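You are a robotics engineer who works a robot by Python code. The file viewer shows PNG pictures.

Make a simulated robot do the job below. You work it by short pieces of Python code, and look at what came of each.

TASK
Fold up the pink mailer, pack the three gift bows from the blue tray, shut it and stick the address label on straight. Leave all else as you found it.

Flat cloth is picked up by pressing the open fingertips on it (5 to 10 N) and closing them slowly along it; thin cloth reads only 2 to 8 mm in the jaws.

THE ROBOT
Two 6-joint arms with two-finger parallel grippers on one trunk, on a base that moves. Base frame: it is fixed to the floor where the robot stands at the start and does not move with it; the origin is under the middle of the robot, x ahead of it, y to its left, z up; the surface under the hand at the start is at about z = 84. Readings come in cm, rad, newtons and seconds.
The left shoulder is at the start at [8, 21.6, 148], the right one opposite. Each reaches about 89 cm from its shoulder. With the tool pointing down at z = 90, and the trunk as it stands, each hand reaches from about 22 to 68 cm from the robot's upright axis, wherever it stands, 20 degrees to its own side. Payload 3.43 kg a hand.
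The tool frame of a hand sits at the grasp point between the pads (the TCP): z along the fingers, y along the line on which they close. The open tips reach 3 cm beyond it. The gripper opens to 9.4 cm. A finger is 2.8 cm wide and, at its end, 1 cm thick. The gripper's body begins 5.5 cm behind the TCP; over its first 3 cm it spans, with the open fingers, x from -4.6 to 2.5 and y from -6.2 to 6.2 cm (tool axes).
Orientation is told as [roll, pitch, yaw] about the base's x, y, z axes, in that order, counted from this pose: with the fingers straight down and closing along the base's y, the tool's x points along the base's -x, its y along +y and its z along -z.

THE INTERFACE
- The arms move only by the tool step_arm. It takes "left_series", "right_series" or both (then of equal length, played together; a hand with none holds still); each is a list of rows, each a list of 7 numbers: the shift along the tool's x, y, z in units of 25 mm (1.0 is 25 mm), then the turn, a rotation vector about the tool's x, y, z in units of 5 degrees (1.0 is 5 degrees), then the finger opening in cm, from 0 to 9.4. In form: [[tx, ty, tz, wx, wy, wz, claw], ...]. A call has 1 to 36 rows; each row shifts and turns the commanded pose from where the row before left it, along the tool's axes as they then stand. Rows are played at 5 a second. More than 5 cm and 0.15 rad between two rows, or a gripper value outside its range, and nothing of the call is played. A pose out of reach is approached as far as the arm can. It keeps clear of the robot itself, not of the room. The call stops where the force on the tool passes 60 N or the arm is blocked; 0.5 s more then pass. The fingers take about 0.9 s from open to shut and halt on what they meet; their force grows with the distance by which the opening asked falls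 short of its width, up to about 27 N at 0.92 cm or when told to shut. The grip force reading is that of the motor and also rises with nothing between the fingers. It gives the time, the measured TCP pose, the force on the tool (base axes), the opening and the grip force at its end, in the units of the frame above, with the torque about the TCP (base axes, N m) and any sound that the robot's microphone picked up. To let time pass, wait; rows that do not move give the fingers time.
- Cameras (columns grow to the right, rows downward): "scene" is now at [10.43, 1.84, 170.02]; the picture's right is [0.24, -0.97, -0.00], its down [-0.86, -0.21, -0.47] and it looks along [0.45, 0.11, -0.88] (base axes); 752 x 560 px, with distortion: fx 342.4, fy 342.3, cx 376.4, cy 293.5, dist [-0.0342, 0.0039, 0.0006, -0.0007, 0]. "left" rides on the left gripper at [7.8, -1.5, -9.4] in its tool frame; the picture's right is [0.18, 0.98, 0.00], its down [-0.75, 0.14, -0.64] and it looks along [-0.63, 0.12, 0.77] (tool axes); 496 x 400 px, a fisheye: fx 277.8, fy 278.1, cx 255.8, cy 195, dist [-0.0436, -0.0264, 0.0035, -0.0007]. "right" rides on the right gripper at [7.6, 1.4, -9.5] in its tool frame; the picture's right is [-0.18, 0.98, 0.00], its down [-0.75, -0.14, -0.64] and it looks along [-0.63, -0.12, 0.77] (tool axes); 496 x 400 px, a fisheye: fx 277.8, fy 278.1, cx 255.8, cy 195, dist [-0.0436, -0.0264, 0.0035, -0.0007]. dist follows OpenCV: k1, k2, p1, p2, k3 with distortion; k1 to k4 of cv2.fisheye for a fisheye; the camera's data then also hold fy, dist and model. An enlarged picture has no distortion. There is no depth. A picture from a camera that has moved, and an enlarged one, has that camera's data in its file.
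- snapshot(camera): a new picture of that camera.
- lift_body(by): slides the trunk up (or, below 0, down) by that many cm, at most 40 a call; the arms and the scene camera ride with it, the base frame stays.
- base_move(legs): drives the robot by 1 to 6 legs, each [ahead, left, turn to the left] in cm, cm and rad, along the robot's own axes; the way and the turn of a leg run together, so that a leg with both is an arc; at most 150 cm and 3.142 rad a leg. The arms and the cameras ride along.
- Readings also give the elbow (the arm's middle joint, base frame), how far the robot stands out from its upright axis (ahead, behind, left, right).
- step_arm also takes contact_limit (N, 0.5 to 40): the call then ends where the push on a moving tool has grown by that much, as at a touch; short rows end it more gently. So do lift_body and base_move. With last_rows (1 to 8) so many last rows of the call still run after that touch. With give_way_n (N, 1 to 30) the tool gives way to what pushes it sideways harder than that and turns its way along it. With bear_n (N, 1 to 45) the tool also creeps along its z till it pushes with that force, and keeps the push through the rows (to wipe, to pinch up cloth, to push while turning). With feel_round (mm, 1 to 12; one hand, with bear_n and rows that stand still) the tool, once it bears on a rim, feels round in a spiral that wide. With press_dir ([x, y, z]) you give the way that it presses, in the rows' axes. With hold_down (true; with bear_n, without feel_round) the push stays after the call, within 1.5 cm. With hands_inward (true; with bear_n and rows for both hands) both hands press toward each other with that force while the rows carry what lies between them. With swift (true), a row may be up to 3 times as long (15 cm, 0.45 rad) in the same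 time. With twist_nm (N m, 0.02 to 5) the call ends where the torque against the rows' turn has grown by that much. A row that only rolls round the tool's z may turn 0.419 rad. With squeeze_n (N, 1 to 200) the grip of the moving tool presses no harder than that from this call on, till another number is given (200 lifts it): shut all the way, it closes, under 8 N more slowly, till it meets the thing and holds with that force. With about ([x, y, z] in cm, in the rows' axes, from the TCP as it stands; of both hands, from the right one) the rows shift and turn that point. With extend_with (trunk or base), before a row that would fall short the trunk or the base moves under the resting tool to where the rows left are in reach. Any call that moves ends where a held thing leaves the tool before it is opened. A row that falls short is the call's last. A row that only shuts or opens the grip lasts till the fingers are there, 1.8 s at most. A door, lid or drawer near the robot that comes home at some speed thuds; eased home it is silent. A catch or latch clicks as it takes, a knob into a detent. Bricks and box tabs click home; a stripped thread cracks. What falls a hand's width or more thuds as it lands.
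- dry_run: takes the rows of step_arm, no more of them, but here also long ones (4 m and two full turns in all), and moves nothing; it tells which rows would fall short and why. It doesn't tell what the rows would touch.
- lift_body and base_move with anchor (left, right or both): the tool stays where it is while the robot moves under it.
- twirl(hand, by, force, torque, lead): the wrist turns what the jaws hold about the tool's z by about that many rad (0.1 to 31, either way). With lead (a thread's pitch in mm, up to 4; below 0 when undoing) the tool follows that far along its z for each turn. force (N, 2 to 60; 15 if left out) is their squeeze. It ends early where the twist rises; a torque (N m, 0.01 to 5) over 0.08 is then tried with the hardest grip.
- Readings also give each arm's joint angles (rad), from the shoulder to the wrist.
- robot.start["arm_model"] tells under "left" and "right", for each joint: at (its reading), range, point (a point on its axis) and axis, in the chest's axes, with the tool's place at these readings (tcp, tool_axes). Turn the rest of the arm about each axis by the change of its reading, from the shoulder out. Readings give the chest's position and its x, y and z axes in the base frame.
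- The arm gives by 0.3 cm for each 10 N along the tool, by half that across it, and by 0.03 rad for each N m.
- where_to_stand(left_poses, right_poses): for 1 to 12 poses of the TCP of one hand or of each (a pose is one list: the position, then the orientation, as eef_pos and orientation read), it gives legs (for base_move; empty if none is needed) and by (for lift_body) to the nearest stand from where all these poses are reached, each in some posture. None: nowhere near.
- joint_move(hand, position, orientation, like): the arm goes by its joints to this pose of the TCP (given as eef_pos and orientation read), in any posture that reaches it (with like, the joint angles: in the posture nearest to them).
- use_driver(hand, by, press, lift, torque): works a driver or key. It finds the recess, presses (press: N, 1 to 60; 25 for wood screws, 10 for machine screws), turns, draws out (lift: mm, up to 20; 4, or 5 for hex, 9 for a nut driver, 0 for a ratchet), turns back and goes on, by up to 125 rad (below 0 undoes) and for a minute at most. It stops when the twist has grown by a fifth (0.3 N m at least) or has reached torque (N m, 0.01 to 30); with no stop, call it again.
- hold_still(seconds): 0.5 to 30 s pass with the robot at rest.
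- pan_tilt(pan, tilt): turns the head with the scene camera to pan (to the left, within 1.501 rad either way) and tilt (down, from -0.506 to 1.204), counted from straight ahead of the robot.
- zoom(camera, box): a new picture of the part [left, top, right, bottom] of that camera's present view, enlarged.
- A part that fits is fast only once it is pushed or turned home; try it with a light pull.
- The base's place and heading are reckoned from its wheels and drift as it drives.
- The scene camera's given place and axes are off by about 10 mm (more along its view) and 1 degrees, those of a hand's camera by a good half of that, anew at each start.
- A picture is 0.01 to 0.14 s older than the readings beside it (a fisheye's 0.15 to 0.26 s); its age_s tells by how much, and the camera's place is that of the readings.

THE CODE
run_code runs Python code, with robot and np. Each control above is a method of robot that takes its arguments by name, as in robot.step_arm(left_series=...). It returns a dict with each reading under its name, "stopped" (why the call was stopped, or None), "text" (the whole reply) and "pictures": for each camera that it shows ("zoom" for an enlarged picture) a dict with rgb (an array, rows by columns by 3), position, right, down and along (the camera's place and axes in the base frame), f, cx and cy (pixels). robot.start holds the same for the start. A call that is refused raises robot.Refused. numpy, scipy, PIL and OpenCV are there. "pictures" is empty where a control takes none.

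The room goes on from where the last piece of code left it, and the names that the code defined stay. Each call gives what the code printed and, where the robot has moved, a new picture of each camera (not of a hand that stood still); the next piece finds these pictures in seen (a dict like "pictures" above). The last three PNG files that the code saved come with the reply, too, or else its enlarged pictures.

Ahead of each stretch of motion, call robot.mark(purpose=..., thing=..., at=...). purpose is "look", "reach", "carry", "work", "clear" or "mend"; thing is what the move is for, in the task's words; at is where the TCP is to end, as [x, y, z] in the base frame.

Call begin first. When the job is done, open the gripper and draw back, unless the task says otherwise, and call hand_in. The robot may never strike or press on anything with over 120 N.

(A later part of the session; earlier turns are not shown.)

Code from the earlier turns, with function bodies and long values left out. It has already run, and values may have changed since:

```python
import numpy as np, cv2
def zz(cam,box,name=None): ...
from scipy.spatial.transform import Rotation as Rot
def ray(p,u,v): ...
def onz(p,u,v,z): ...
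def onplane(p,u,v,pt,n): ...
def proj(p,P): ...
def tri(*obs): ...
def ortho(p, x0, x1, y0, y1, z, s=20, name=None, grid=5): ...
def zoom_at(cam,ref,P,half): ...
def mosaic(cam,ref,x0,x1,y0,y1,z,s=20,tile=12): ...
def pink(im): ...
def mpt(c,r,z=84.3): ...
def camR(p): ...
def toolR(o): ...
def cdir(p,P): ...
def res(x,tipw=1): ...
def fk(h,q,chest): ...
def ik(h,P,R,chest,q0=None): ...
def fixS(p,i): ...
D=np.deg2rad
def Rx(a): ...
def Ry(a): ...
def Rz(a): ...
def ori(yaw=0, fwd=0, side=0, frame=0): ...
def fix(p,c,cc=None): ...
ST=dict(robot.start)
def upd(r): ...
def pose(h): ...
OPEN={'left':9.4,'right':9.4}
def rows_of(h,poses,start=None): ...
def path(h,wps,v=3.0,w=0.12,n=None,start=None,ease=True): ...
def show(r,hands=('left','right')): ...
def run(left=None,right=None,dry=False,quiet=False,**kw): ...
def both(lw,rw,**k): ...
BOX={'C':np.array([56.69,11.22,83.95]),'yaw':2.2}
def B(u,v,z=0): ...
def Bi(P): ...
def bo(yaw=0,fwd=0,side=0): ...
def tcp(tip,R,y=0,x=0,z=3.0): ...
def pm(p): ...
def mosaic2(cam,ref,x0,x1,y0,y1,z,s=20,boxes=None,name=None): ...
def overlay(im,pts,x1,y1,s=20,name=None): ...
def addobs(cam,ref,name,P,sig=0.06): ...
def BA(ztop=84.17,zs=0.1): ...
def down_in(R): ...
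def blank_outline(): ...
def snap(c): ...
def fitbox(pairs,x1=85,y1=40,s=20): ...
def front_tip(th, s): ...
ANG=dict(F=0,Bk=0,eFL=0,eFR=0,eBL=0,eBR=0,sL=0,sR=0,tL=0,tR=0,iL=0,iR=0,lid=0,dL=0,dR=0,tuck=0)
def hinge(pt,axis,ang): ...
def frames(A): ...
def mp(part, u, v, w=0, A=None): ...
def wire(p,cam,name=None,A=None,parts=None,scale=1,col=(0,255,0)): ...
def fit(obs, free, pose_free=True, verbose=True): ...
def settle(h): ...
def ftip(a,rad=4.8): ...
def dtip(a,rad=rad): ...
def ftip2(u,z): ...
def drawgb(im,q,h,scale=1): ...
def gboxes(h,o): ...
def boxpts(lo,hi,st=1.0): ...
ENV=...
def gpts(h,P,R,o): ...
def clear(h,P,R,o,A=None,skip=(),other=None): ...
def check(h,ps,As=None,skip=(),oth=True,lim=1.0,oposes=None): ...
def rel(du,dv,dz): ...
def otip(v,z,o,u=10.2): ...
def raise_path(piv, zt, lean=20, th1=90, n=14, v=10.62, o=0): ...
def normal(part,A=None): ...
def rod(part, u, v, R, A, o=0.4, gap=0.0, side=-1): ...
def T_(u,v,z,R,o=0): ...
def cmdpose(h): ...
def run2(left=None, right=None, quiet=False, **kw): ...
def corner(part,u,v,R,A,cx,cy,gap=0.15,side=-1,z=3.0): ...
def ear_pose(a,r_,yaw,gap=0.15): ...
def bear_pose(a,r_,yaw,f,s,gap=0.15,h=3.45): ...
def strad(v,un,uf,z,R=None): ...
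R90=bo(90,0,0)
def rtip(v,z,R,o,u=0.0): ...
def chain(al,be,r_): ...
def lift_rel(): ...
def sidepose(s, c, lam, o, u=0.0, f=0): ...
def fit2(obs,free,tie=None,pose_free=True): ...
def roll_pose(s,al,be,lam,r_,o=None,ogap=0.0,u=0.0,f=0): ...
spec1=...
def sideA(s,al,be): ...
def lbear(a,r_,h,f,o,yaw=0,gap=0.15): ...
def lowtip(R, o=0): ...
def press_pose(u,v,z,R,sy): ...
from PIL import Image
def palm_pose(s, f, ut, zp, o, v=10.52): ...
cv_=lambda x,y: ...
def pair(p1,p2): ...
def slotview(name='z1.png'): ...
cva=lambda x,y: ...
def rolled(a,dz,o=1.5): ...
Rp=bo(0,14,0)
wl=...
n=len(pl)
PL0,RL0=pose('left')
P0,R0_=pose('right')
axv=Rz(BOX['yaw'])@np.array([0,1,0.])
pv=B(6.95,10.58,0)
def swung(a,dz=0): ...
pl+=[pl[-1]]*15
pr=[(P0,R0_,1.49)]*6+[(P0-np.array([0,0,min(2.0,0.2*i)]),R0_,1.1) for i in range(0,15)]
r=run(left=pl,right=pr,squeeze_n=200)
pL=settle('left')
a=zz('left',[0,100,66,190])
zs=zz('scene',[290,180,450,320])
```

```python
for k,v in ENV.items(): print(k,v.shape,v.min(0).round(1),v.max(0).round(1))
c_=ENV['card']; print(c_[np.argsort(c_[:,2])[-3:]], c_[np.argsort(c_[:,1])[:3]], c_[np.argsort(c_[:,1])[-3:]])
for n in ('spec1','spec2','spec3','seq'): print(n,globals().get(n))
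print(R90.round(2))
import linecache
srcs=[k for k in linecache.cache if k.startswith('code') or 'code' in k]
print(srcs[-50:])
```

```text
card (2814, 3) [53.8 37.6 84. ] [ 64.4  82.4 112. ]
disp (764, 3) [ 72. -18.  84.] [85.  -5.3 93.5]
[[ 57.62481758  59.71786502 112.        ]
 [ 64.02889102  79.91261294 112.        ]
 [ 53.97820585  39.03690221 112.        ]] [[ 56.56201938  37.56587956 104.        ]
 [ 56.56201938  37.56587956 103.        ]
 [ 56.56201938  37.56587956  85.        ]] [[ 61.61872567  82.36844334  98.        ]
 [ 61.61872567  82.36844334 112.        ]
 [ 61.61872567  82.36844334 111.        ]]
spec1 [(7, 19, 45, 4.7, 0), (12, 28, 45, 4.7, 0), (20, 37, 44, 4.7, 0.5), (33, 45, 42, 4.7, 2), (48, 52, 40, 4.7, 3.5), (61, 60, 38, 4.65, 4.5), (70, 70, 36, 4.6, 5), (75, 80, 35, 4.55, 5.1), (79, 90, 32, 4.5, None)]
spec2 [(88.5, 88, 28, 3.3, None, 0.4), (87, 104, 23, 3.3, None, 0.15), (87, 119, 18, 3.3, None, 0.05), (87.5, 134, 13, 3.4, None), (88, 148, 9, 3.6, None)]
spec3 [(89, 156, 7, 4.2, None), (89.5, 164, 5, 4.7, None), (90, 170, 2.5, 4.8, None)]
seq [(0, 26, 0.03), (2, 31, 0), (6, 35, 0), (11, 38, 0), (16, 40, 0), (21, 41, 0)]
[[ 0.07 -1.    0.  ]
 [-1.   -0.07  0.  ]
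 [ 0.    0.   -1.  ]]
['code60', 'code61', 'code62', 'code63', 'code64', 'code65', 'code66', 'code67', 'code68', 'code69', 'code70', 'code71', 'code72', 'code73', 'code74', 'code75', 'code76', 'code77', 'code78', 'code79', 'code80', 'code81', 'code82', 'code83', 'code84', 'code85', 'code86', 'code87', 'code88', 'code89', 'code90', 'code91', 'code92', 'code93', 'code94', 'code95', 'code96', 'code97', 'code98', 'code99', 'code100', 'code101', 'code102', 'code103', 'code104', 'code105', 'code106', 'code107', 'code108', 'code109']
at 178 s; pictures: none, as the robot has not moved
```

```python
def ltip(v,z,R,o,u=0.0): return (tcp(B(u,v,z),R,y=o/2),R,o)
sv=dict(BOX); chest=np.array(ST['chest position'])
def trial(C,yaw,f=0):
    BOX['C']=np.array([*C,84.16]); BOX['yaw']=yaw
    keys=[ltip(24.6,0.5,bo(0,0,-2.5),9),sidepose(1,(-14.4,4.9),32,0,f=f),sidepose(1,(-14,1.7),43,0,f=f),sidepose(1,(-13.4,1.35),45,0,f=f),roll_pose(1,*spec1[1],f=f)[0],roll_pose(1,*spec1[3],f=f)[0]]
    out=[]
    for P,R,o in keys:
        c=[x for x in clear('left',P,R,max(o,.2)) if x[2]=='card'][0]
        q,e=ik('left',P,R,chest,ST['left_joint angles']); pts=fk('left',q,chest)[2]
        seg=np.linspace(pts[3],pts[5],12); dm=np.min(np.linalg.norm(seg[:,None]-ENV['card'][None],axis=2))
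        out.append((c[0],c[1],round(float(dm),1),round(float(e),2)))
    cor=[B(-6.1,23.9),B(-7,10.8)]; print(C,yaw,f,out,'edge margin',[round(float(p[0]-38.2-0.178*p[1]),1) for p in cor])
for C,yaw,f in [((55,6),3.6,0),((55,3),3.6,0),((53,3),3.6,0),((53,0),3.6,0),((55,0),3.6,0),((54,2),8,0),((55,2),12,0),((55,-2),3.6,0),((55,-2),0,0),((55,3),3.6,12)]: trial(C,yaw,f)
BOX.update(sv)
```

```text
(55, 6) 3.6 0 [(4.92, 'body', 10.8, 0.0), (-2.51, 'wrist', 2.2, 0.0), (-2.04, 'wrist', 2.9, 0.0), (-2.04, 'wrist', 2.9, 0.0), (-2.51, 'wrist', 2.3, 0.0), (-2.98, 'wrist', 1.5, 0.0)] edge margin [4.0, 6.2]
(55, 3) 3.6 0 [(7.9, 'body', 13.8, 0.0), (-2.79, 'wrist', 1.8, 0.0), (-2.56, 'wrist', 2.4, 0.0), (-2.56, 'wrist', 2.4, 0.0), (-2.79, 'wrist', 1.8, 0.0), (-2.79, 'wrist', 1.1, 0.0)] edge margin [4.5, 6.8]
(53, 3) 3.6 0 [(8.22, 'body', 14.1, 0.0), (-0.8, 'wrist', 3.6, 0.0), (-0.8, 'wrist', 4.4, 0.0), (-0.8, 'wrist', 4.3, 0.0), (-0.8, 'wrist', 3.8, 0.0), (-0.8, 'wrist', 3.0, 0.0)] edge margin [2.5, 4.8]
(53, 0) 3.6 0 [(11.19, 'body', 17.1, 0.0), (-0.61, 'wrist', 3.2, 0.0), (-0.61, 'wrist', 3.8, 0.0), (-0.61, 'wrist', 3.8, 0.0), (-0.61, 'wrist', 3.2, 0.0), (-0.61, 'wrist', 4.6, 0.0)] edge margin [3.0, 5.3]
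(55, 0) 3.6 0 [(10.89, 'body', 16.7, 0.0), (-2.6, 'wrist', 1.3, 0.0), (-2.6, 'wrist', 2.0, 0.0), (-2.6, 'wrist', 1.9, 0.0), (-2.6, 'wrist', 1.3, 0.0), (-1.38, 'wrist', 3.6, 0.0)] edge margin [5.0, 7.3]
(54, 2) 8 0 [(9.42, 'body', 15.4, 0.0), (1.02, 'wrist', 5.3, 0.0), (0.12, 'grey', 6.2, 0.0), (0.13, 'grey', 6.2, 0.0), (1.02, 'wrist', 5.4, 0.0), (1.02, 'wrist', 4.9, 0.0)] edge margin [2.0, 5.3]
(55, 2) 12 0 [(9.7, 'body', 15.7, 0.0), (1.88, 'grey', 6.8, 0.0), (1.63, 'grey', 7.9, 0.0), (1.63, 'grey', 7.9, 0.0), (2.53, 'wrist', 7.0, 0.0), (2.53, 'wrist', 6.4, 0.0)] edge margin [1.6, 5.7]
(55, -2) 3.6 0 [(12.88, 'body', 18.7, 0.0), (-2.22, 'wrist', 2.6, 0.0), (-2.48, 'wrist', 1.6, 0.0), (-2.48, 'wrist', 1.6, 0.0), (-2.48, 'wrist', 2.1, 0.0), (-0.25, 'wrist', 5.6, 0.0)] edge margin [5.4, 7.7]
(55, -2) 0 0 [(12.9, 'fin+', 18.5, 0.0), (-2.42, 'wrist', 2.0, 0.0), (-3.59, 'wrist', 1.1, 0.0), (-3.45, 'wrist', 1.1, 0.0), (-3.0, 'wrist', 1.4, 0.0), (-0.36, 'wrist', 5.2, 0.0)] edge margin [6.8, 8.2]
(55, 3) 3.6 12 [(7.9, 'body', 13.8, 0.0), (-0.17, 'wrist', 5.7, 0.0), (-0.78, 'grey', 6.4, 0.0), (-0.56, 'grey', 6.4, 0.0), (-0.12, 'wrist', 5.8, 0.0), (0.73, 'wrist', 5.3, 0.0)] edge margin [4.5, 6.8]
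at 178 s; pictures: none, as the robot has not moved
```

```python
for C,yaw,f in [((54,-1),12,0),((54,-1),12,8),((54,-2),15,0),((54,-2),15,6),((53,-3),10,8),((53,-3),12,5),((55,-3),18,0),((53,-5),10,5),((52.5,-4),8,10),((55,0),18,5)]: trial(C,yaw,f)
BOX.update(sv)
```

```text
(54, -1) 12 0 [(12.84, 'body', 18.9, 0.0), (4.13, 'wrist', 8.0, 0.0), (3.9, 'grey', 8.4, 0.0), (4.06, 'grey', 8.4, 0.0), (4.13, 'wrist', 7.9, 0.0), (4.13, 'wrist', 8.7, 0.0)] edge margin [1.1, 5.3]
(54, -1) 12 8 [(12.84, 'body', 18.9, 0.0), (5.93, 'grey', 10.8, 0.0), (5.19, 'grey', 11.1, 0.0), (5.31, 'grey', 11.1, 0.0), (6.29, 'wrist', 10.8, 0.0), (6.99, 'wrist', 11.4, 0.0)] edge margin [1.1, 5.3]
(54, -2) 15 0 [(14.36, 'body', 20.3, 0.0), (6.38, 'wrist', 10.2, 0.0), (6.1, 'grey', 10.4, 0.0), (6.23, 'grey', 10.4, 0.0), (6.38, 'wrist', 10.2, 0.0), (6.38, 'wrist', 11.0, 0.0)] edge margin [0.2, 5.1]
(54, -2) 15 6 [(14.36, 'body', 20.3, 0.0), (7.77, 'grey', 12.4, 0.0), (7.11, 'grey', 12.5, 0.0), (7.22, 'grey', 12.5, 0.0), (8.07, 'wrist', 12.3, 0.0), (8.6, 'wrist', 13.0, 0.0)] edge margin [0.2, 5.1]
(53, -3) 10 8 [(14.72, 'body', 20.7, 0.0), (6.54, 'wrist', 11.1, 0.0), (6.14, 'wrist', 10.8, 0.0), (6.2, 'wrist', 10.8, 0.0), (6.68, 'wrist', 11.0, 0.0), (7.4, 'wrist', 12.2, 0.0)] edge margin [1.2, 4.9]
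(53, -3) 12 5 [(15.03, 'body', 21.0, 0.0), (7.03, 'wrist', 11.3, 0.0), (6.73, 'grey', 11.2, 0.0), (6.82, 'wrist', 11.2, 0.0), (7.12, 'wrist', 11.2, 0.0), (7.56, 'wrist', 12.4, 0.0)] edge margin [0.5, 4.6]
(55, -3) 18 0 [(15.69, 'body', 21.6, 0.0), (7.75, 'wrist', 11.7, 0.0), (7.63, 'grey', 11.7, 0.0), (7.75, 'grey', 11.7, 0.0), (7.75, 'wrist', 11.6, 0.0), (7.75, 'wrist', 12.5, 0.0)] edge margin [0.4, 5.9]
(53, -5) 10 5 [(16.69, 'body', 22.7, 0.0), (6.36, 'wrist', 11.0, 0.0), (6.02, 'wrist', 10.2, 0.0), (6.04, 'wrist', 10.2, 0.0), (6.34, 'wrist', 10.8, 0.0), (6.86, 'wrist', 12.6, 0.0)] edge margin [1.5, 5.2]
(52.5, -4) 8 10 [(15.57, 'body', 21.6, 0.0), (6.68, 'wrist', 11.4, 0.0), (6.13, 'wrist', 10.7, 0.0), (6.19, 'wrist', 10.7, 0.0), (6.79, 'wrist', 11.2, 0.0), (7.69, 'wrist', 12.8, 0.0)] edge margin [1.6, 4.8]
(55, 0) 18 5 [(12.85, 'body', 18.7, 0.0), (7.17, 'grey', 12.5, 0.0), (6.92, 'grey', 13.1, 0.0), (6.95, 'grey', 13.1, 0.0), (7.56, 'grey', 12.5, 0.0), (8.41, 'wrist', 12.6, 0.0)] edge margin [-0.1, 5.4]
at 178 s; pictures: none, as the robot has not moved
```

```python
obs=[(zs,'scene','lid',25.98,9.7,427/1.5,206/1.5),(zs,'scene','lid',25.98,-9.7,909/1.5,278/1.5),(zs,'scene','iL',6.08,23.9,178/1.5,435/1.5),(zs,'scene','iL',-6.08,23.9,103/1.5,647/1.5),(zs,'scene','base',-2.13,10.2,408/1.5,626/1.5),(a,'left','base',4.87,-9.98,336/2,479/2)]
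fit2(obs,['Bk']); ANG.update(tR=82,iR=98,F=85)
B0=dict(BOX); B1=dict(C=np.array([54.2,-1.5,84.16]),yaw=12.0)
def boxat(t): return dict(C=B0['C']*(1-t)+B1['C']*t,yaw=B0['yaw']*(1-t)+B1['yaw']*t)
def carry(P,R,b0,b1):
    Q=Rz(b1['yaw']-b0['yaw']); return b1['C']+Q@(P-b0['C']),Q@R
def earL(th,r_,z=4.5,gap=0,o=5.7):
    c=np.array([-7.12,10.58])+r_*np.array([np.sin(D(th)),np.cos(D(th))])+(0.55+gap)*np.array([-np.cos(D(th)),np.sin(D(th))])
    uf=c[0]-0.55; return strad(c[1]+0.95,uf-o,uf,z,bo(90))
PL0,RL0=pose('left'); P0,R0_=pose('right')
w0=[(PL0+[0,0,0.1],RL0,2.0),T_(0.2,10.5,7.6,bo(0,15,0),2.6)]
BOX.update(boxat(0.45)); w1=[T_(-6.5,14.5,9.0,bo(45,6,0),4)]
BOX.update(B1); e=earL(-12,4.7,gap=1.3); w2=[(e[0]+[0,0,3.6],e[1],5.7),e]
BOX.update(B0)
pl=path('left',w0+w1+w2,v=2.2,w=0.11); n=len(pl); print(n)
i0,i1=5,n-4; tt=np.clip((np.arange(1,n+1)-i0)/(i1-i0),0,1); tt=tt*tt*(3-2*tt)
dz=np.interp(np.arange(1,n+1),[0,3,n-3,n],[0,1.4,1.4,0.9])
pr=[(*carry(P0+[0,0,z_],R0_,B0,boxat(t)),0) for t,z_ in zip(tt,dz)]
for i,(q,t) in enumerate(zip(pl,tt)):
    BOX.update(boxat(t)); c=[x for x in clear('left',*q,other=gpts('right',*pr[i][:2],1.3)) if x[0]<1.0]
    d=[x for x in clear('right',*pr[i][:2],1.3) if x[2] in('disp','table')][:1]
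    if c: print(i,c[:3],d)
BOX.update(B0)
run(left=pl,right=pr,dry=True);
```

```text
C [55.22 11.15 84.16] yaw 3.9 {'Bk': 89.5} res [0.13 0.05 0.09 0.11 0.07 0.05]
27
0 [(0.13, 'fin-', 'eBL'), (0.13, 'tip-', 'eBL'), (0.19, 'tip+', 'eBL')] [(1.4, 'tip-', 'table')]
1 [(0.44, 'tip+', 'sL'), (0.44, 'tip-', 'base'), (0.6, 'tip+', 'table')] [(1.87, 'tip+', 'table')]
2 [(0.98, 'fin-', 'eBL'), (0.98, 'tip-', 'eBL')] [(2.33, 'tip-', 'table')]
every row is in reach
at 178 s; pictures: scene
```

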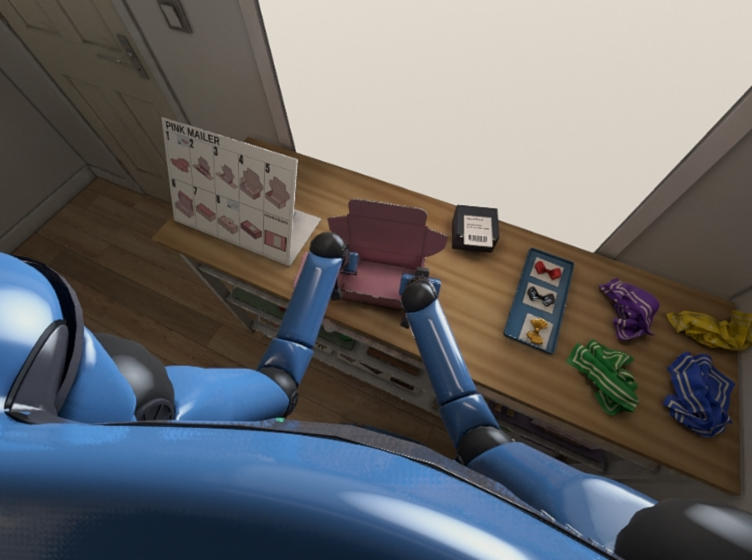

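```python
pl2=[(PL0,RL0,2.0)]*2+[(p_,R_,max(o_,2.0)) for p_,R_,o_ in pl]; pr2=[(P0,R0_,0.8),(P0+[0,0,0.3],R0_,0.8)]+[(p_,R_,0.8) for p_,R_,o_ in pr]
robot.mark(purpose='carry',thing='pink mailer, slid clear of the card',at=pr2[-1][0].round(1).tolist())
r=run(left=pl2,right=pr2)
BOX.update(B1)
pR=settle('right'); pL=settle('left'); print(Bi(pose('right')[0]),Bi(pose('left')[0]),Bi(pl2[-1][0]))
zs=zz('scene',[330,200,500,350],'z1.png'); wire(zs,'scene','z2.png',scale=1.5); wire(pL,'left','z3.png',scale=2);
```

```text
stopped: None | clock 186.0 | chest z 142.06
left [37.87, 11.2, 91.7] [1.00e-01 2.00e-01 1.02e+02] F [-0.1, -0.8, -0.1] T [-0.03, -0.02, 0.01] w 5.68 g 0.1
right [56.96, -11.4, 88.03] [  0.2 -42.1  11. ] F [0.0, 3.9, 18.3] T [-0.17, 1.32, -0.33] w 1.35 g 16.5
  > left joints allow a turn about the tool's z of: [5.061, -0.873]
  > right joints allow a turn about the tool's z of: [2.967, -2.967]
  > stops so far: 1, the hardest at 72 N
[  0.62341462 -10.2168785    3.931     ] [-13.29583297  15.79859635   7.627     ] [-13.30675801  15.7426571    7.5       ]
at 186 s; pictures: scene, right, left, z1.png, z2.png, z3.png
```

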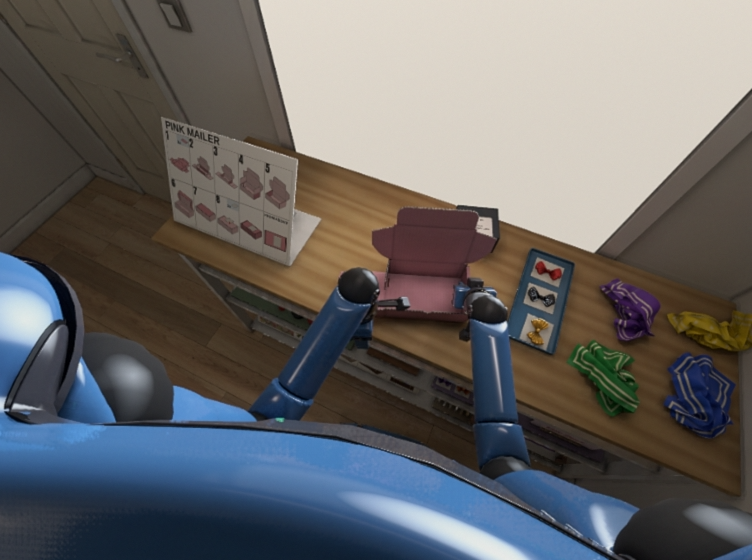

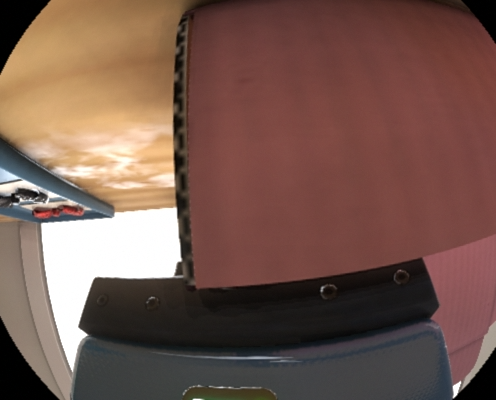

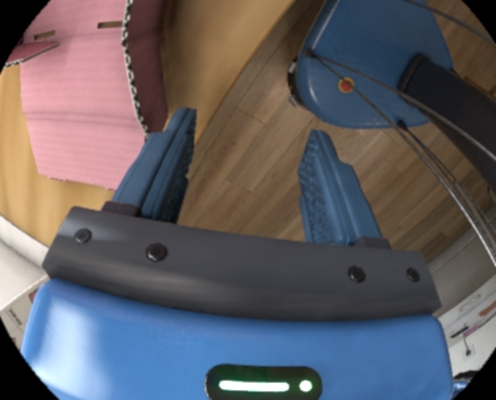

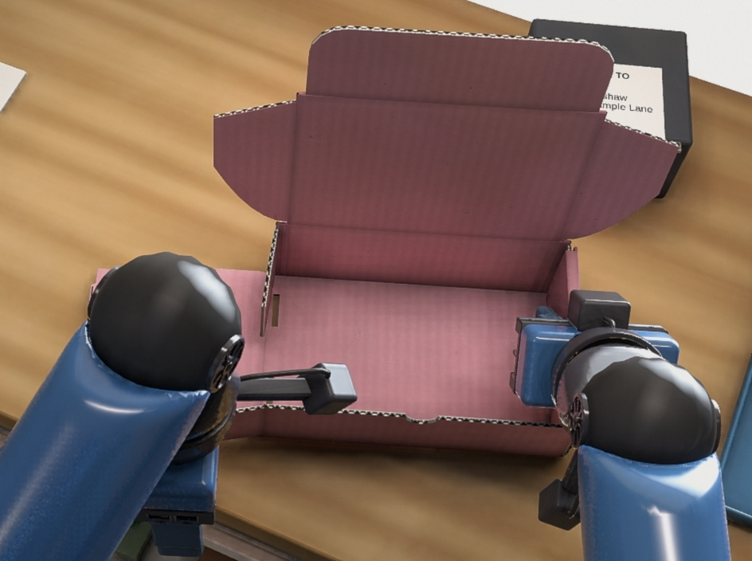

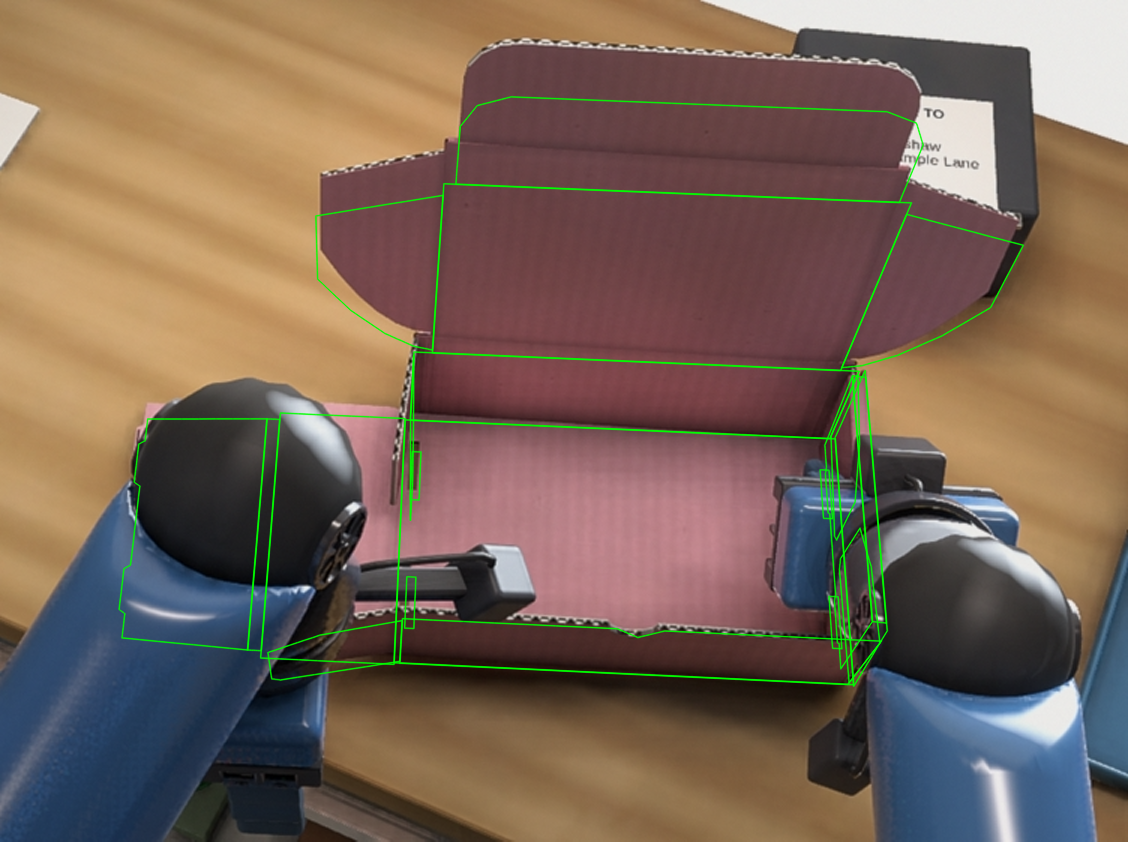

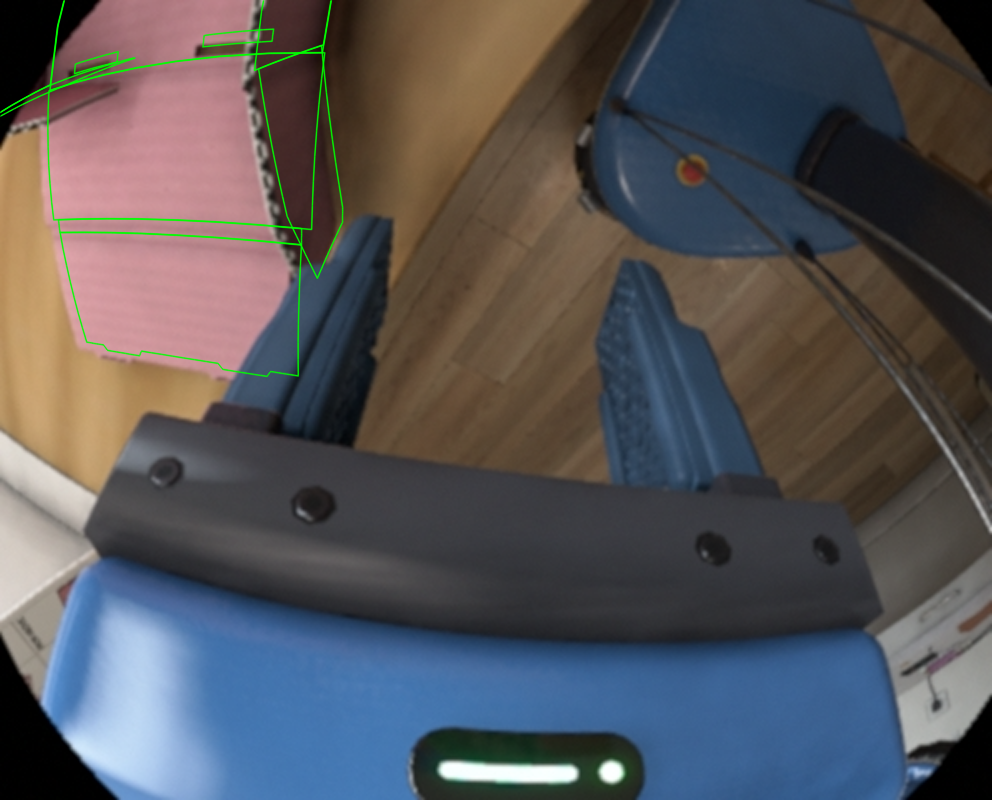

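```python
zl=zz('left',[0,0,200,200],'z1.png')
zr=zz('scene',[440,255,490,320],'z2.png')
z2=zz('right',[170,255,250,310],'z3.png')
```

```text
at 186 s; pictures: z1.png, z2.png, z3.png
```

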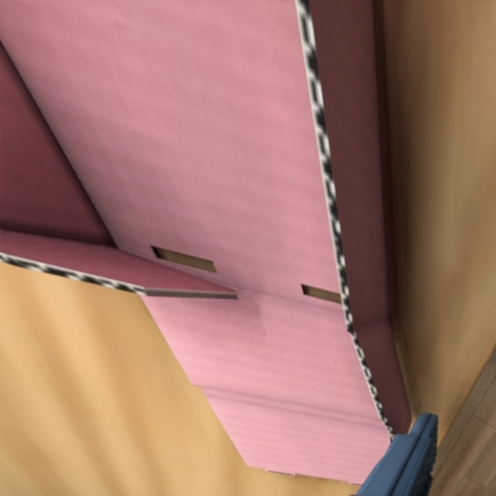

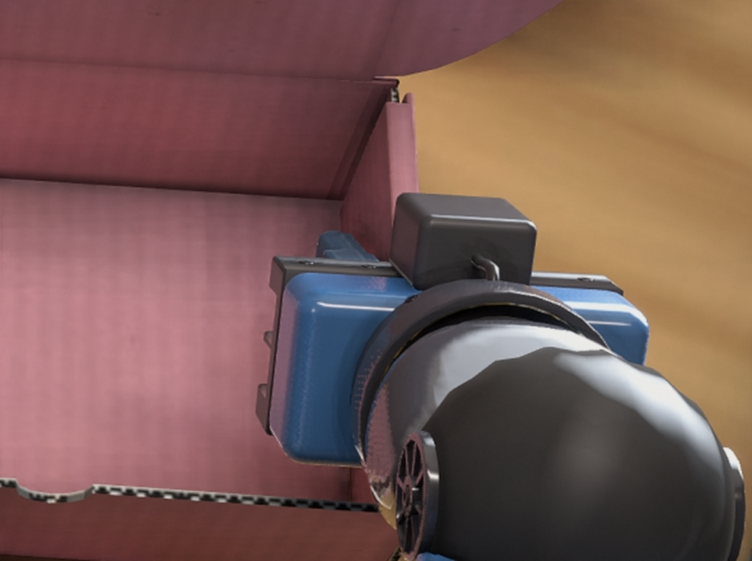

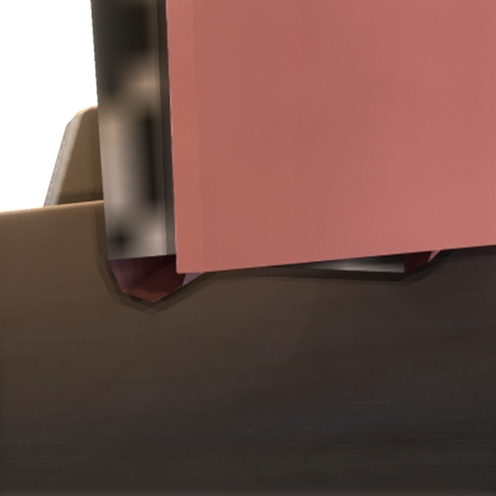

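```python
obs=[(zs,'scene','lid',25.98,9.7,297,93),(zs,'scene','lid',25.98,-9.7,606,112),(zs,'scene','dL',23.4,15.1,214,116),(zs,'scene','iL',6.08,23.9,97,269),(zs,'scene','base',4.87,10.2,277,295),(zs,'scene','base',2.13,10.2,274,327),
(zl,'left','base',4.87,9.98,151,246),(zl,'left','base',2.13,9.98,213,261),(zl,'left','base',2.13,10.42,217,273),(zl,'left','base',-2.13,9.98,301,284),(zl,'left','iL',6.08,23.9,247,464),(zl,'left','F',-12.98,10.58,350,330),(zl,'left','eFL',-12.48,14.3,389,430),(zl,'left','eBL',11.22,16.7,147,294),(zl,'left','eBL',7.35,16.7,238,296),
(zr,'scene','Bk',13,-10.58,398,79),(zr,'scene','F',-12.98,-1.05,93,489),(zr,'scene','F',-12.98,1.05,17,483)]
fit2(obs,['Bk','lid','F','eFL','eBL'])
print(Bi(pose('right')[0]))
```

```text
C [54.23 -1.21 84.16] yaw 10.6 {'Bk': 84.8, 'lid': -2.3, 'F': 83.7, 'eFL': -17.8, 'eBL': 83.3} res [0.1  0.19 0.2  0.12 0.15 0.1  0.09 0.08 0.09 0.11 0.11 0.17 0.69 0.1
 0.14 0.26 0.24 0.2 ]
[  0.79428834 -10.47863339   3.931     ]
at 186 s; pictures: none, as the robot has not moved
```

```python
obsL=[o for o in obs if o[1]=='left' and o[2]!='eFL']+[(zl,'left','base',6.55,-0.0,0,0)][:0]
fit2(obsL+obs[4:6]+obs[-3:],['F','eBL','Bk']); ANG['eFL']=-13; ANG['lid']=0; ANG['Bk']=83.5
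R90=bo(90)
wp=[earL(-12,4.7,gap=0.2),earL(10,4.7),earL(35,4.55),earL(60,4.3),earL(85,4.0),strad(10.8,-9.6,-4.0,4.5),strad(9.3,-8.8,-4.1,4.45),strad(8.1,-7.9,-4.3,4.3),strad(7.6,-7.35,-4.9,4.2),strad(7.5,-7.05,-5.75,4.15)]
ps=path('left',wp,v=1.0,n=24)
check('left',ps,skip=('eFL',),lim=0.5)
robot.mark(purpose='work',thing='left front ear of the pink mailer',at=ps[-1][0].round(1).tolist())
r=run(left=ps+[ps[-1]]*3,contact_limit=10,squeeze_n=200)
pL=settle('left'); ANG.update(eFL=168)
wire(pL,'left','z3.png',scale=2); zs=zz('scene',[330,200,500,350],'z1.png')
```

```text
C [54.38 -1.21 84.16] yaw 11.38 {'F': 83.2, 'eBL': 83.1, 'Bk': 85.6} res [0.06 0.09 0.1  0.16 0.11 0.14 0.03 0.08 0.18 0.09 0.12 0.09 0.09]
21 [(-0.0, 'tip+', 'F'), (0.28, 'fin+', 'F')]
22 [(-0.28, 'tip+', 'F'), (0.23, 'fin+', 'F')]
23 [(-0.34, 'tip+', 'F'), (0.21, 'fin+', 'F')]
checked 24
stopped: None | clock 194.1 | chest z 142.07
left [46.65, 4.93, 91.34] [-1.000e-01  3.000e-01  1.016e+02] F [-0.5, -2.2, -0.4] T [-0.01, 0.0, -0.02] w 1.11 g 0.7
right [57.19, -11.59, 87.9] [  0.  -42.2  11. ] F [1.3, 3.1, 18.1] T [-0.23, 1.29, -0.29] w 1.35 g 15.6
  > left joints allow a turn about the tool's z of: [5.061, -0.698]
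  > stops so far: 1, the hardest at 72 N
at 194 s; pictures: scene, left, z3.png, z1.png
```

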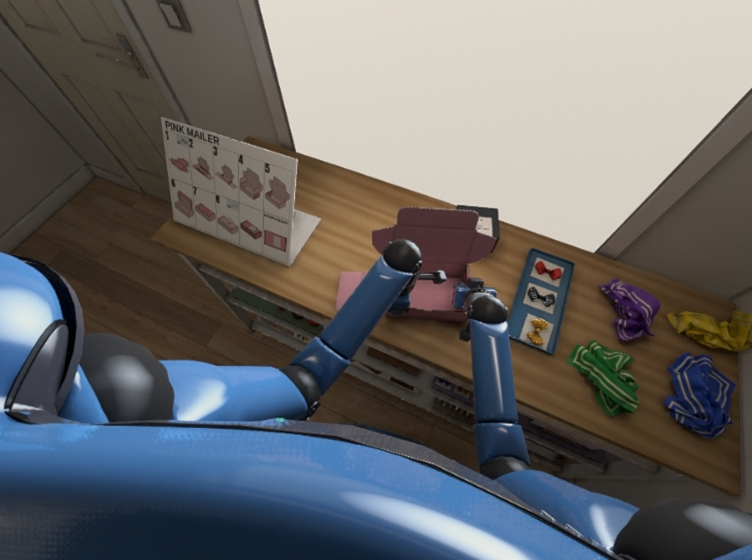

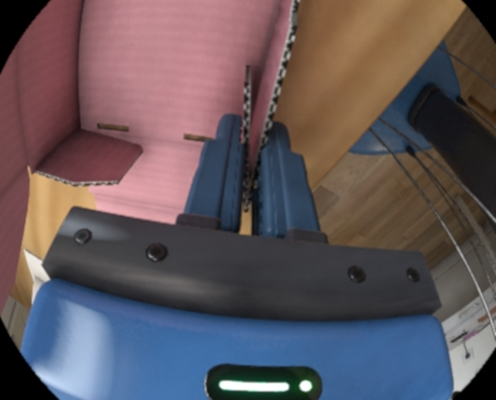

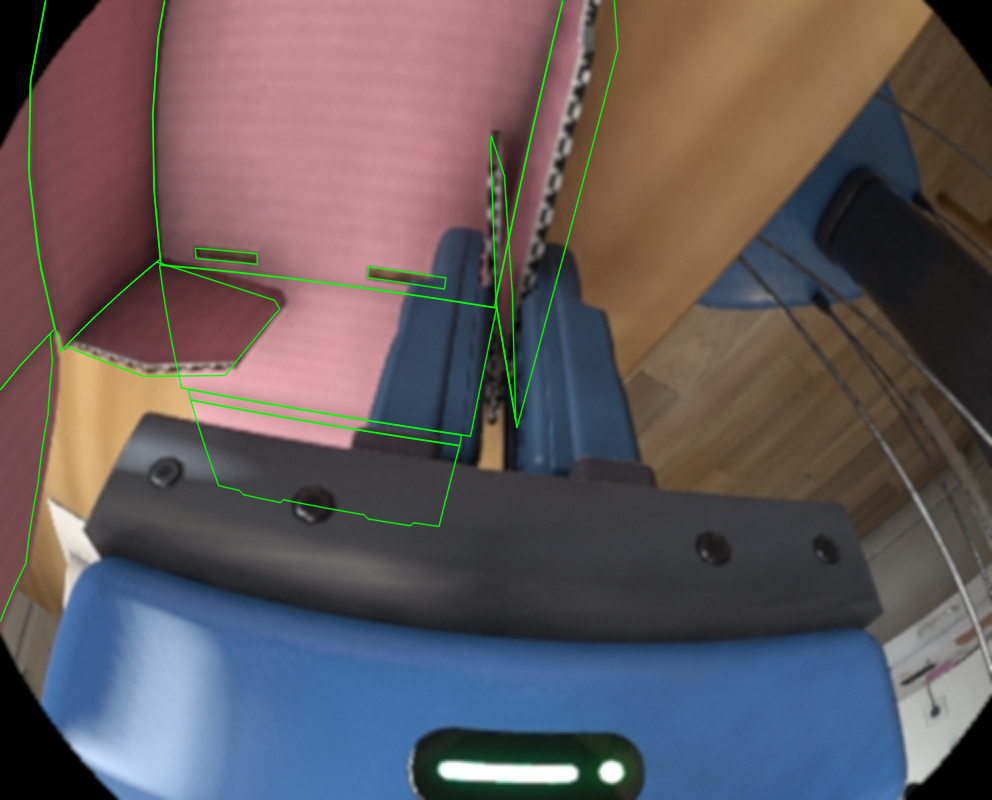

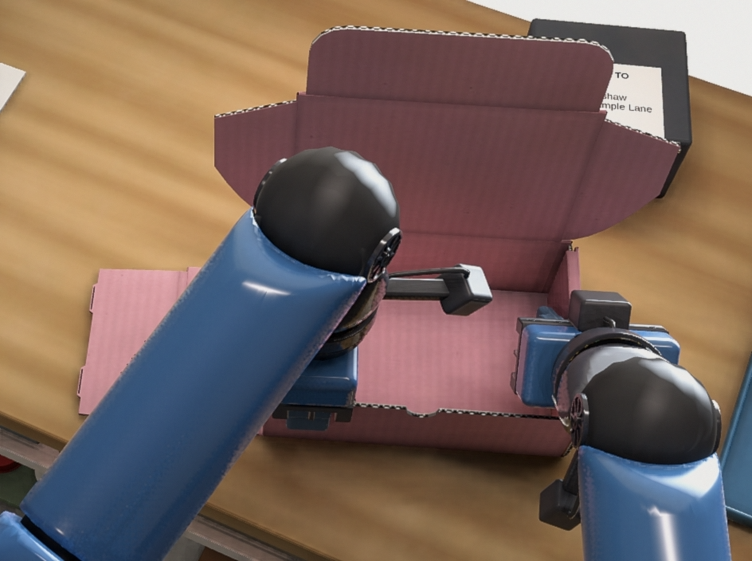

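```python
ANG.update(F=84,eFL=90,eBL=84)
Rs=bo(0,0,-2.5)
ps=path('left',[strad(7.5,-7.1,-3.0,4.15),strad(7.6,-7.3,0.0,4.4),strad(7.8,-7.7,-0.1,5.8),strad(8.4,-7.9,0.0,7.7,bo(85)),(tcp(B(-2.0,15.8,7.8),bo(48)),bo(48),8.6),ltip(24.4,3.5,bo(10,0,-2),9),ltip(24.65,0.6,Rs,9)],v=2.3,w=0.115)
check('left',ps[3:],lim=0.6); print(len(ps))
robot.mark(purpose='reach',thing='left side wall of the pink mailer',at=ps[-1][0].round(1).tolist())
r=run(left=ps)
pL=settle('left'); P,R=pose('left'); print('outer',Bi(P+R@[0,ST['left_width']/2,3]).round(2),'inner',Bi(P+R@[0,-4.5,3]).round(2))
wire(pL,'left','z1.png',scale=2); c=zz('left',[270,70,400,210]); wire(c,'left','z2.png',scale=2); zs=zz('scene',[310,200,500,350]); wire(zs,'scene','z3.png',scale=1.3);
```

```text
0 [(-0.09, 'tip+', 'F'), (0.44, 'fin+', 'F')]
1 [(0.4, 'tip+', 'F')]
checked 19
22
stopped: None | clock 199.0 | chest z 142.07
left [50.52, 18.7, 87.84] [-2.8 -0.1 11.1] F [0.6, 0.2, 0.6] T [0.0, 0.0, 0.02] w 9.02 g 0.0
right [57.18, -11.56, 87.9] [  0.  -42.2  11.4] F [0.0, 1.6, 17.5] T [-0.21, 1.27, -0.13] w 1.35 g 15.6
  > left joints allow a turn about the tool's z of: [3.142, -2.618]
  > stops so far: 1, the hardest at 72 N
outer [ 0.18 24.57  0.66] inner [ 0.14 15.57  1.09]
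at 199 s; pictures: scene, left, z1.png, z2.png, z3.png
```

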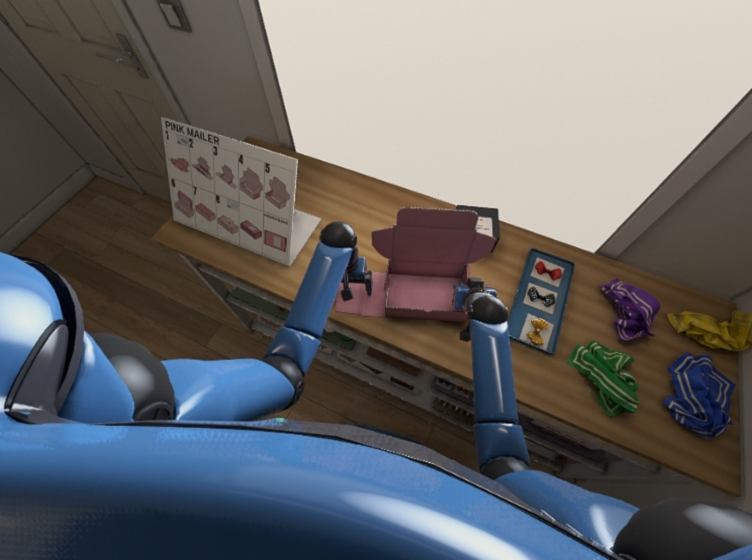

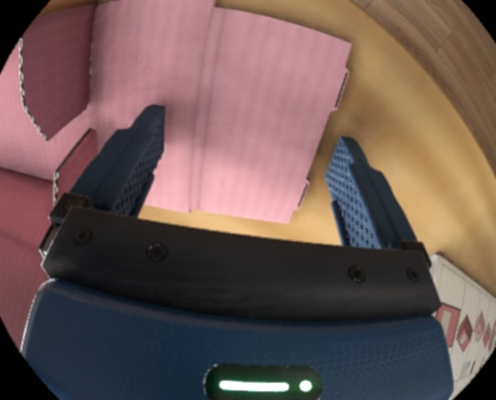

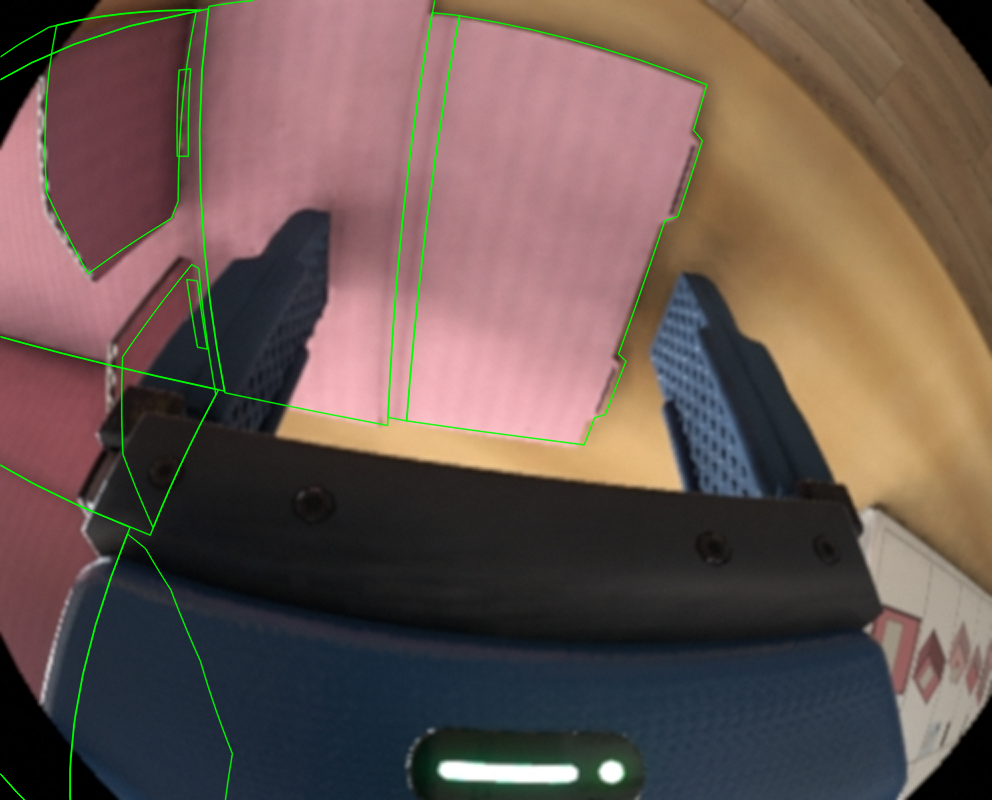

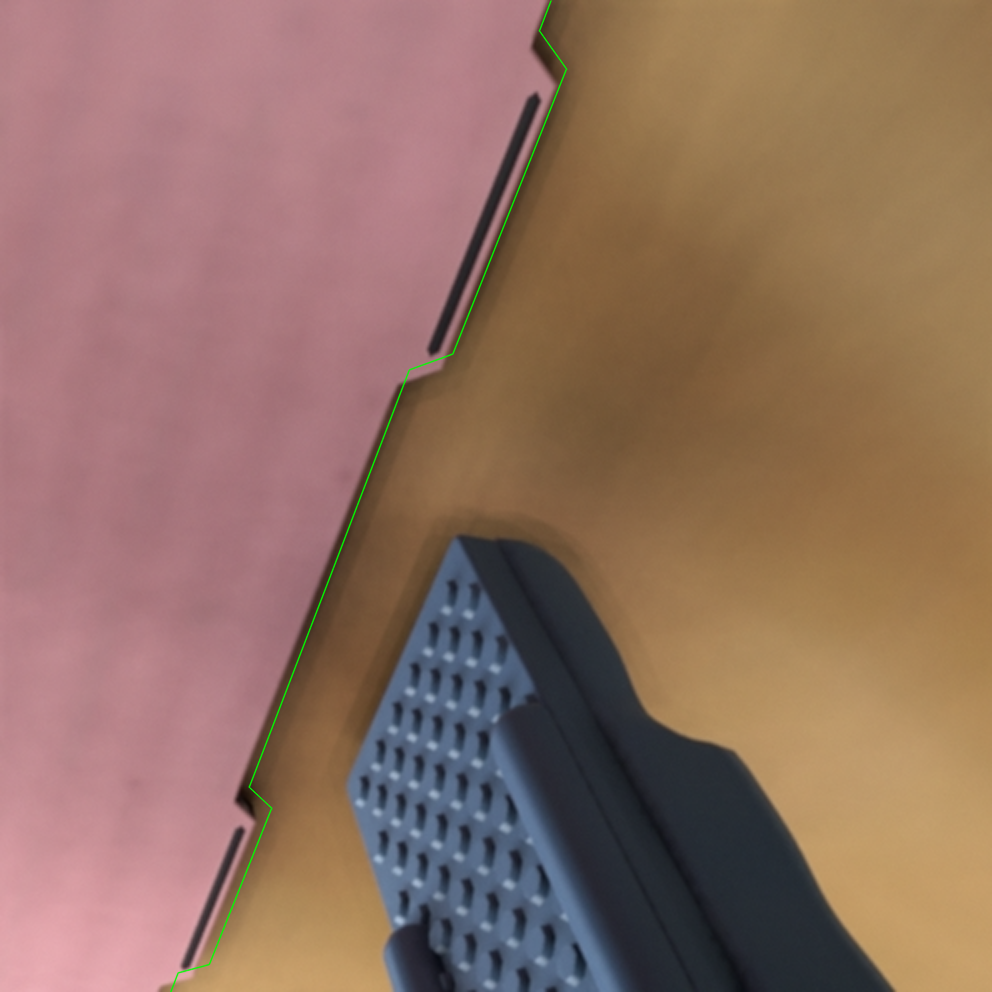

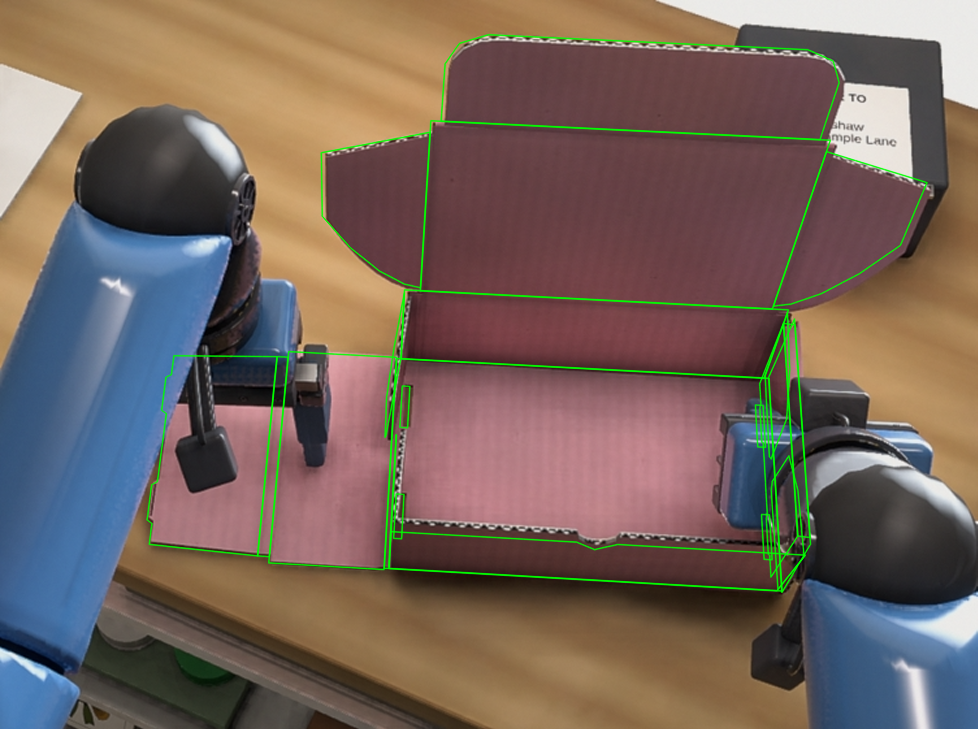

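```python
ANG.update(F=89,eFL=90,eBL=86)
ps=[ltip(24.4,0.15,Rs,9),ltip(24.25,-0.12,Rs,9),ltip(24.05,-0.14,Rs,9),ltip(23.8,-0.13,Rs,9),ltip(23.55,-0.12,Rs,9)]
robot.mark(purpose='reach',thing='left side wall of the pink mailer',at=ps[-1][0].round(1).tolist())
r=run(left=ps+[ps[-1]]*3); print(r['left_mean force'],r['right_mean force'])
settle('left'); P,R=pose('left'); print('outer',Bi(P+R@[0,ST['left_width']/2,3]).round(2),'inner',Bi(P+R@[0,-4.5,3]).round(2))
c=zz('left',[290,100,390,200]); wire(c,'left','z2.png',scale=2);
```

```text
stopped: None | clock 200.6 | chest z 142.04
left [50.62, 17.8, 87.27] [-1.8  0.2 11.8] F [-2.0, 3.6, 4.1] T [0.33, 0.02, 0.03] w 9.06 g 1.1
right [57.17, -11.54, 87.91] [ -0.1 -42.3  11.5] F [0.2, 1.8, 17.3] T [-0.2, 1.23, -0.09] w 1.35 g 15.6
  > left joints allow a turn about the tool's z of: [3.142, -2.618]
  > stops so far: 1, the hardest at 72 N
[-1.81, 3.14, 4.36] [0.85, 1.63, 17.27]
outer [-0.08 23.74 -0.14] inner [-0.02 14.71  0.14]
at 201 s; pictures: scene, left, z2.png
```

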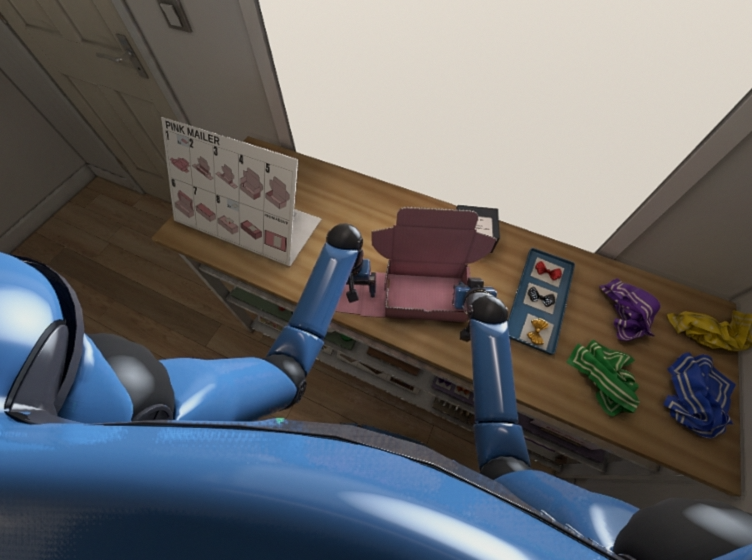

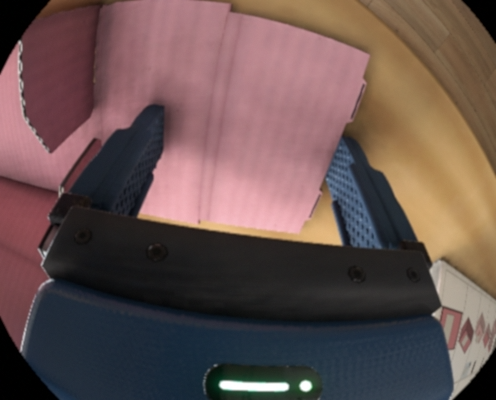

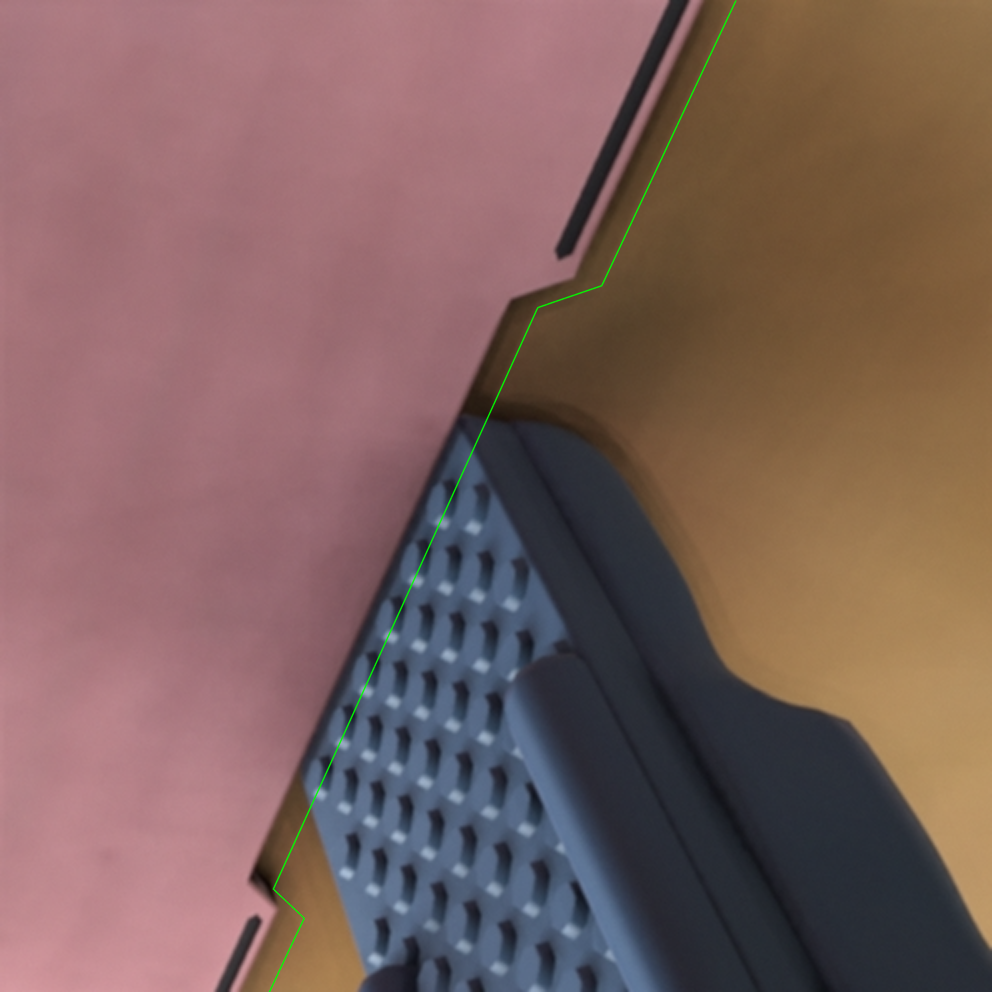

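```python
P,R=pose('left'); e0=chain(0,0,6.05)[0]; Rb=Rz(BOX['yaw'])
seq=[(0,0,.1),(0,0,.17),(0,1.5,.19),(0,3.5,.21),(0,6,.22),(0,9,.23),(0,12.5,.23),(0,16,.23),(0,20,.22)]
rl=[chain(a_,b_,6.05)[0]-e0+[e,0] for a_,b_,e in seq]
L=[(P+Rb@np.array([0,-a_,b_]),R,9) for a_,b_ in rl]
robot.mark(purpose='work',thing='left side wall of the pink mailer',at=L[-1][0].round(1).tolist())
r=run(left=L+[L[-1]]*2,contact_limit=16); last=rl[-1]
settle('left'); ANG.update(sL=0,tL=10,iL=10)
P,R=pose('left'); print('outer',Bi(P+R@[0,ST['left_width']/2,3]).round(2))
c=zz('left',[150,10,410,230]); wire(c,'left','b.png',scale=2);
```

```text
stopped: None | clock 203.0 | chest z 141.95
left [50.59, 17.36, 89.26] [-1.7  0.3 11.6] F [0.1, 7.6, -0.1] T [0.28, 0.02, -0.08] w 9.16 g 4.0
right [57.17, -11.58, 87.9] [ -0.2 -42.1  11.6] F [0.2, -0.4, 17.5] T [-0.22, 1.24, -0.08] w 1.35 g 15.6
  > left joints allow a turn about the tool's z of: [3.316, -2.618]
  > stops so far: 1, the hardest at 72 N
outer [-0.13 23.42  2.11]
at 203 s; pictures: scene, left, b.png
```

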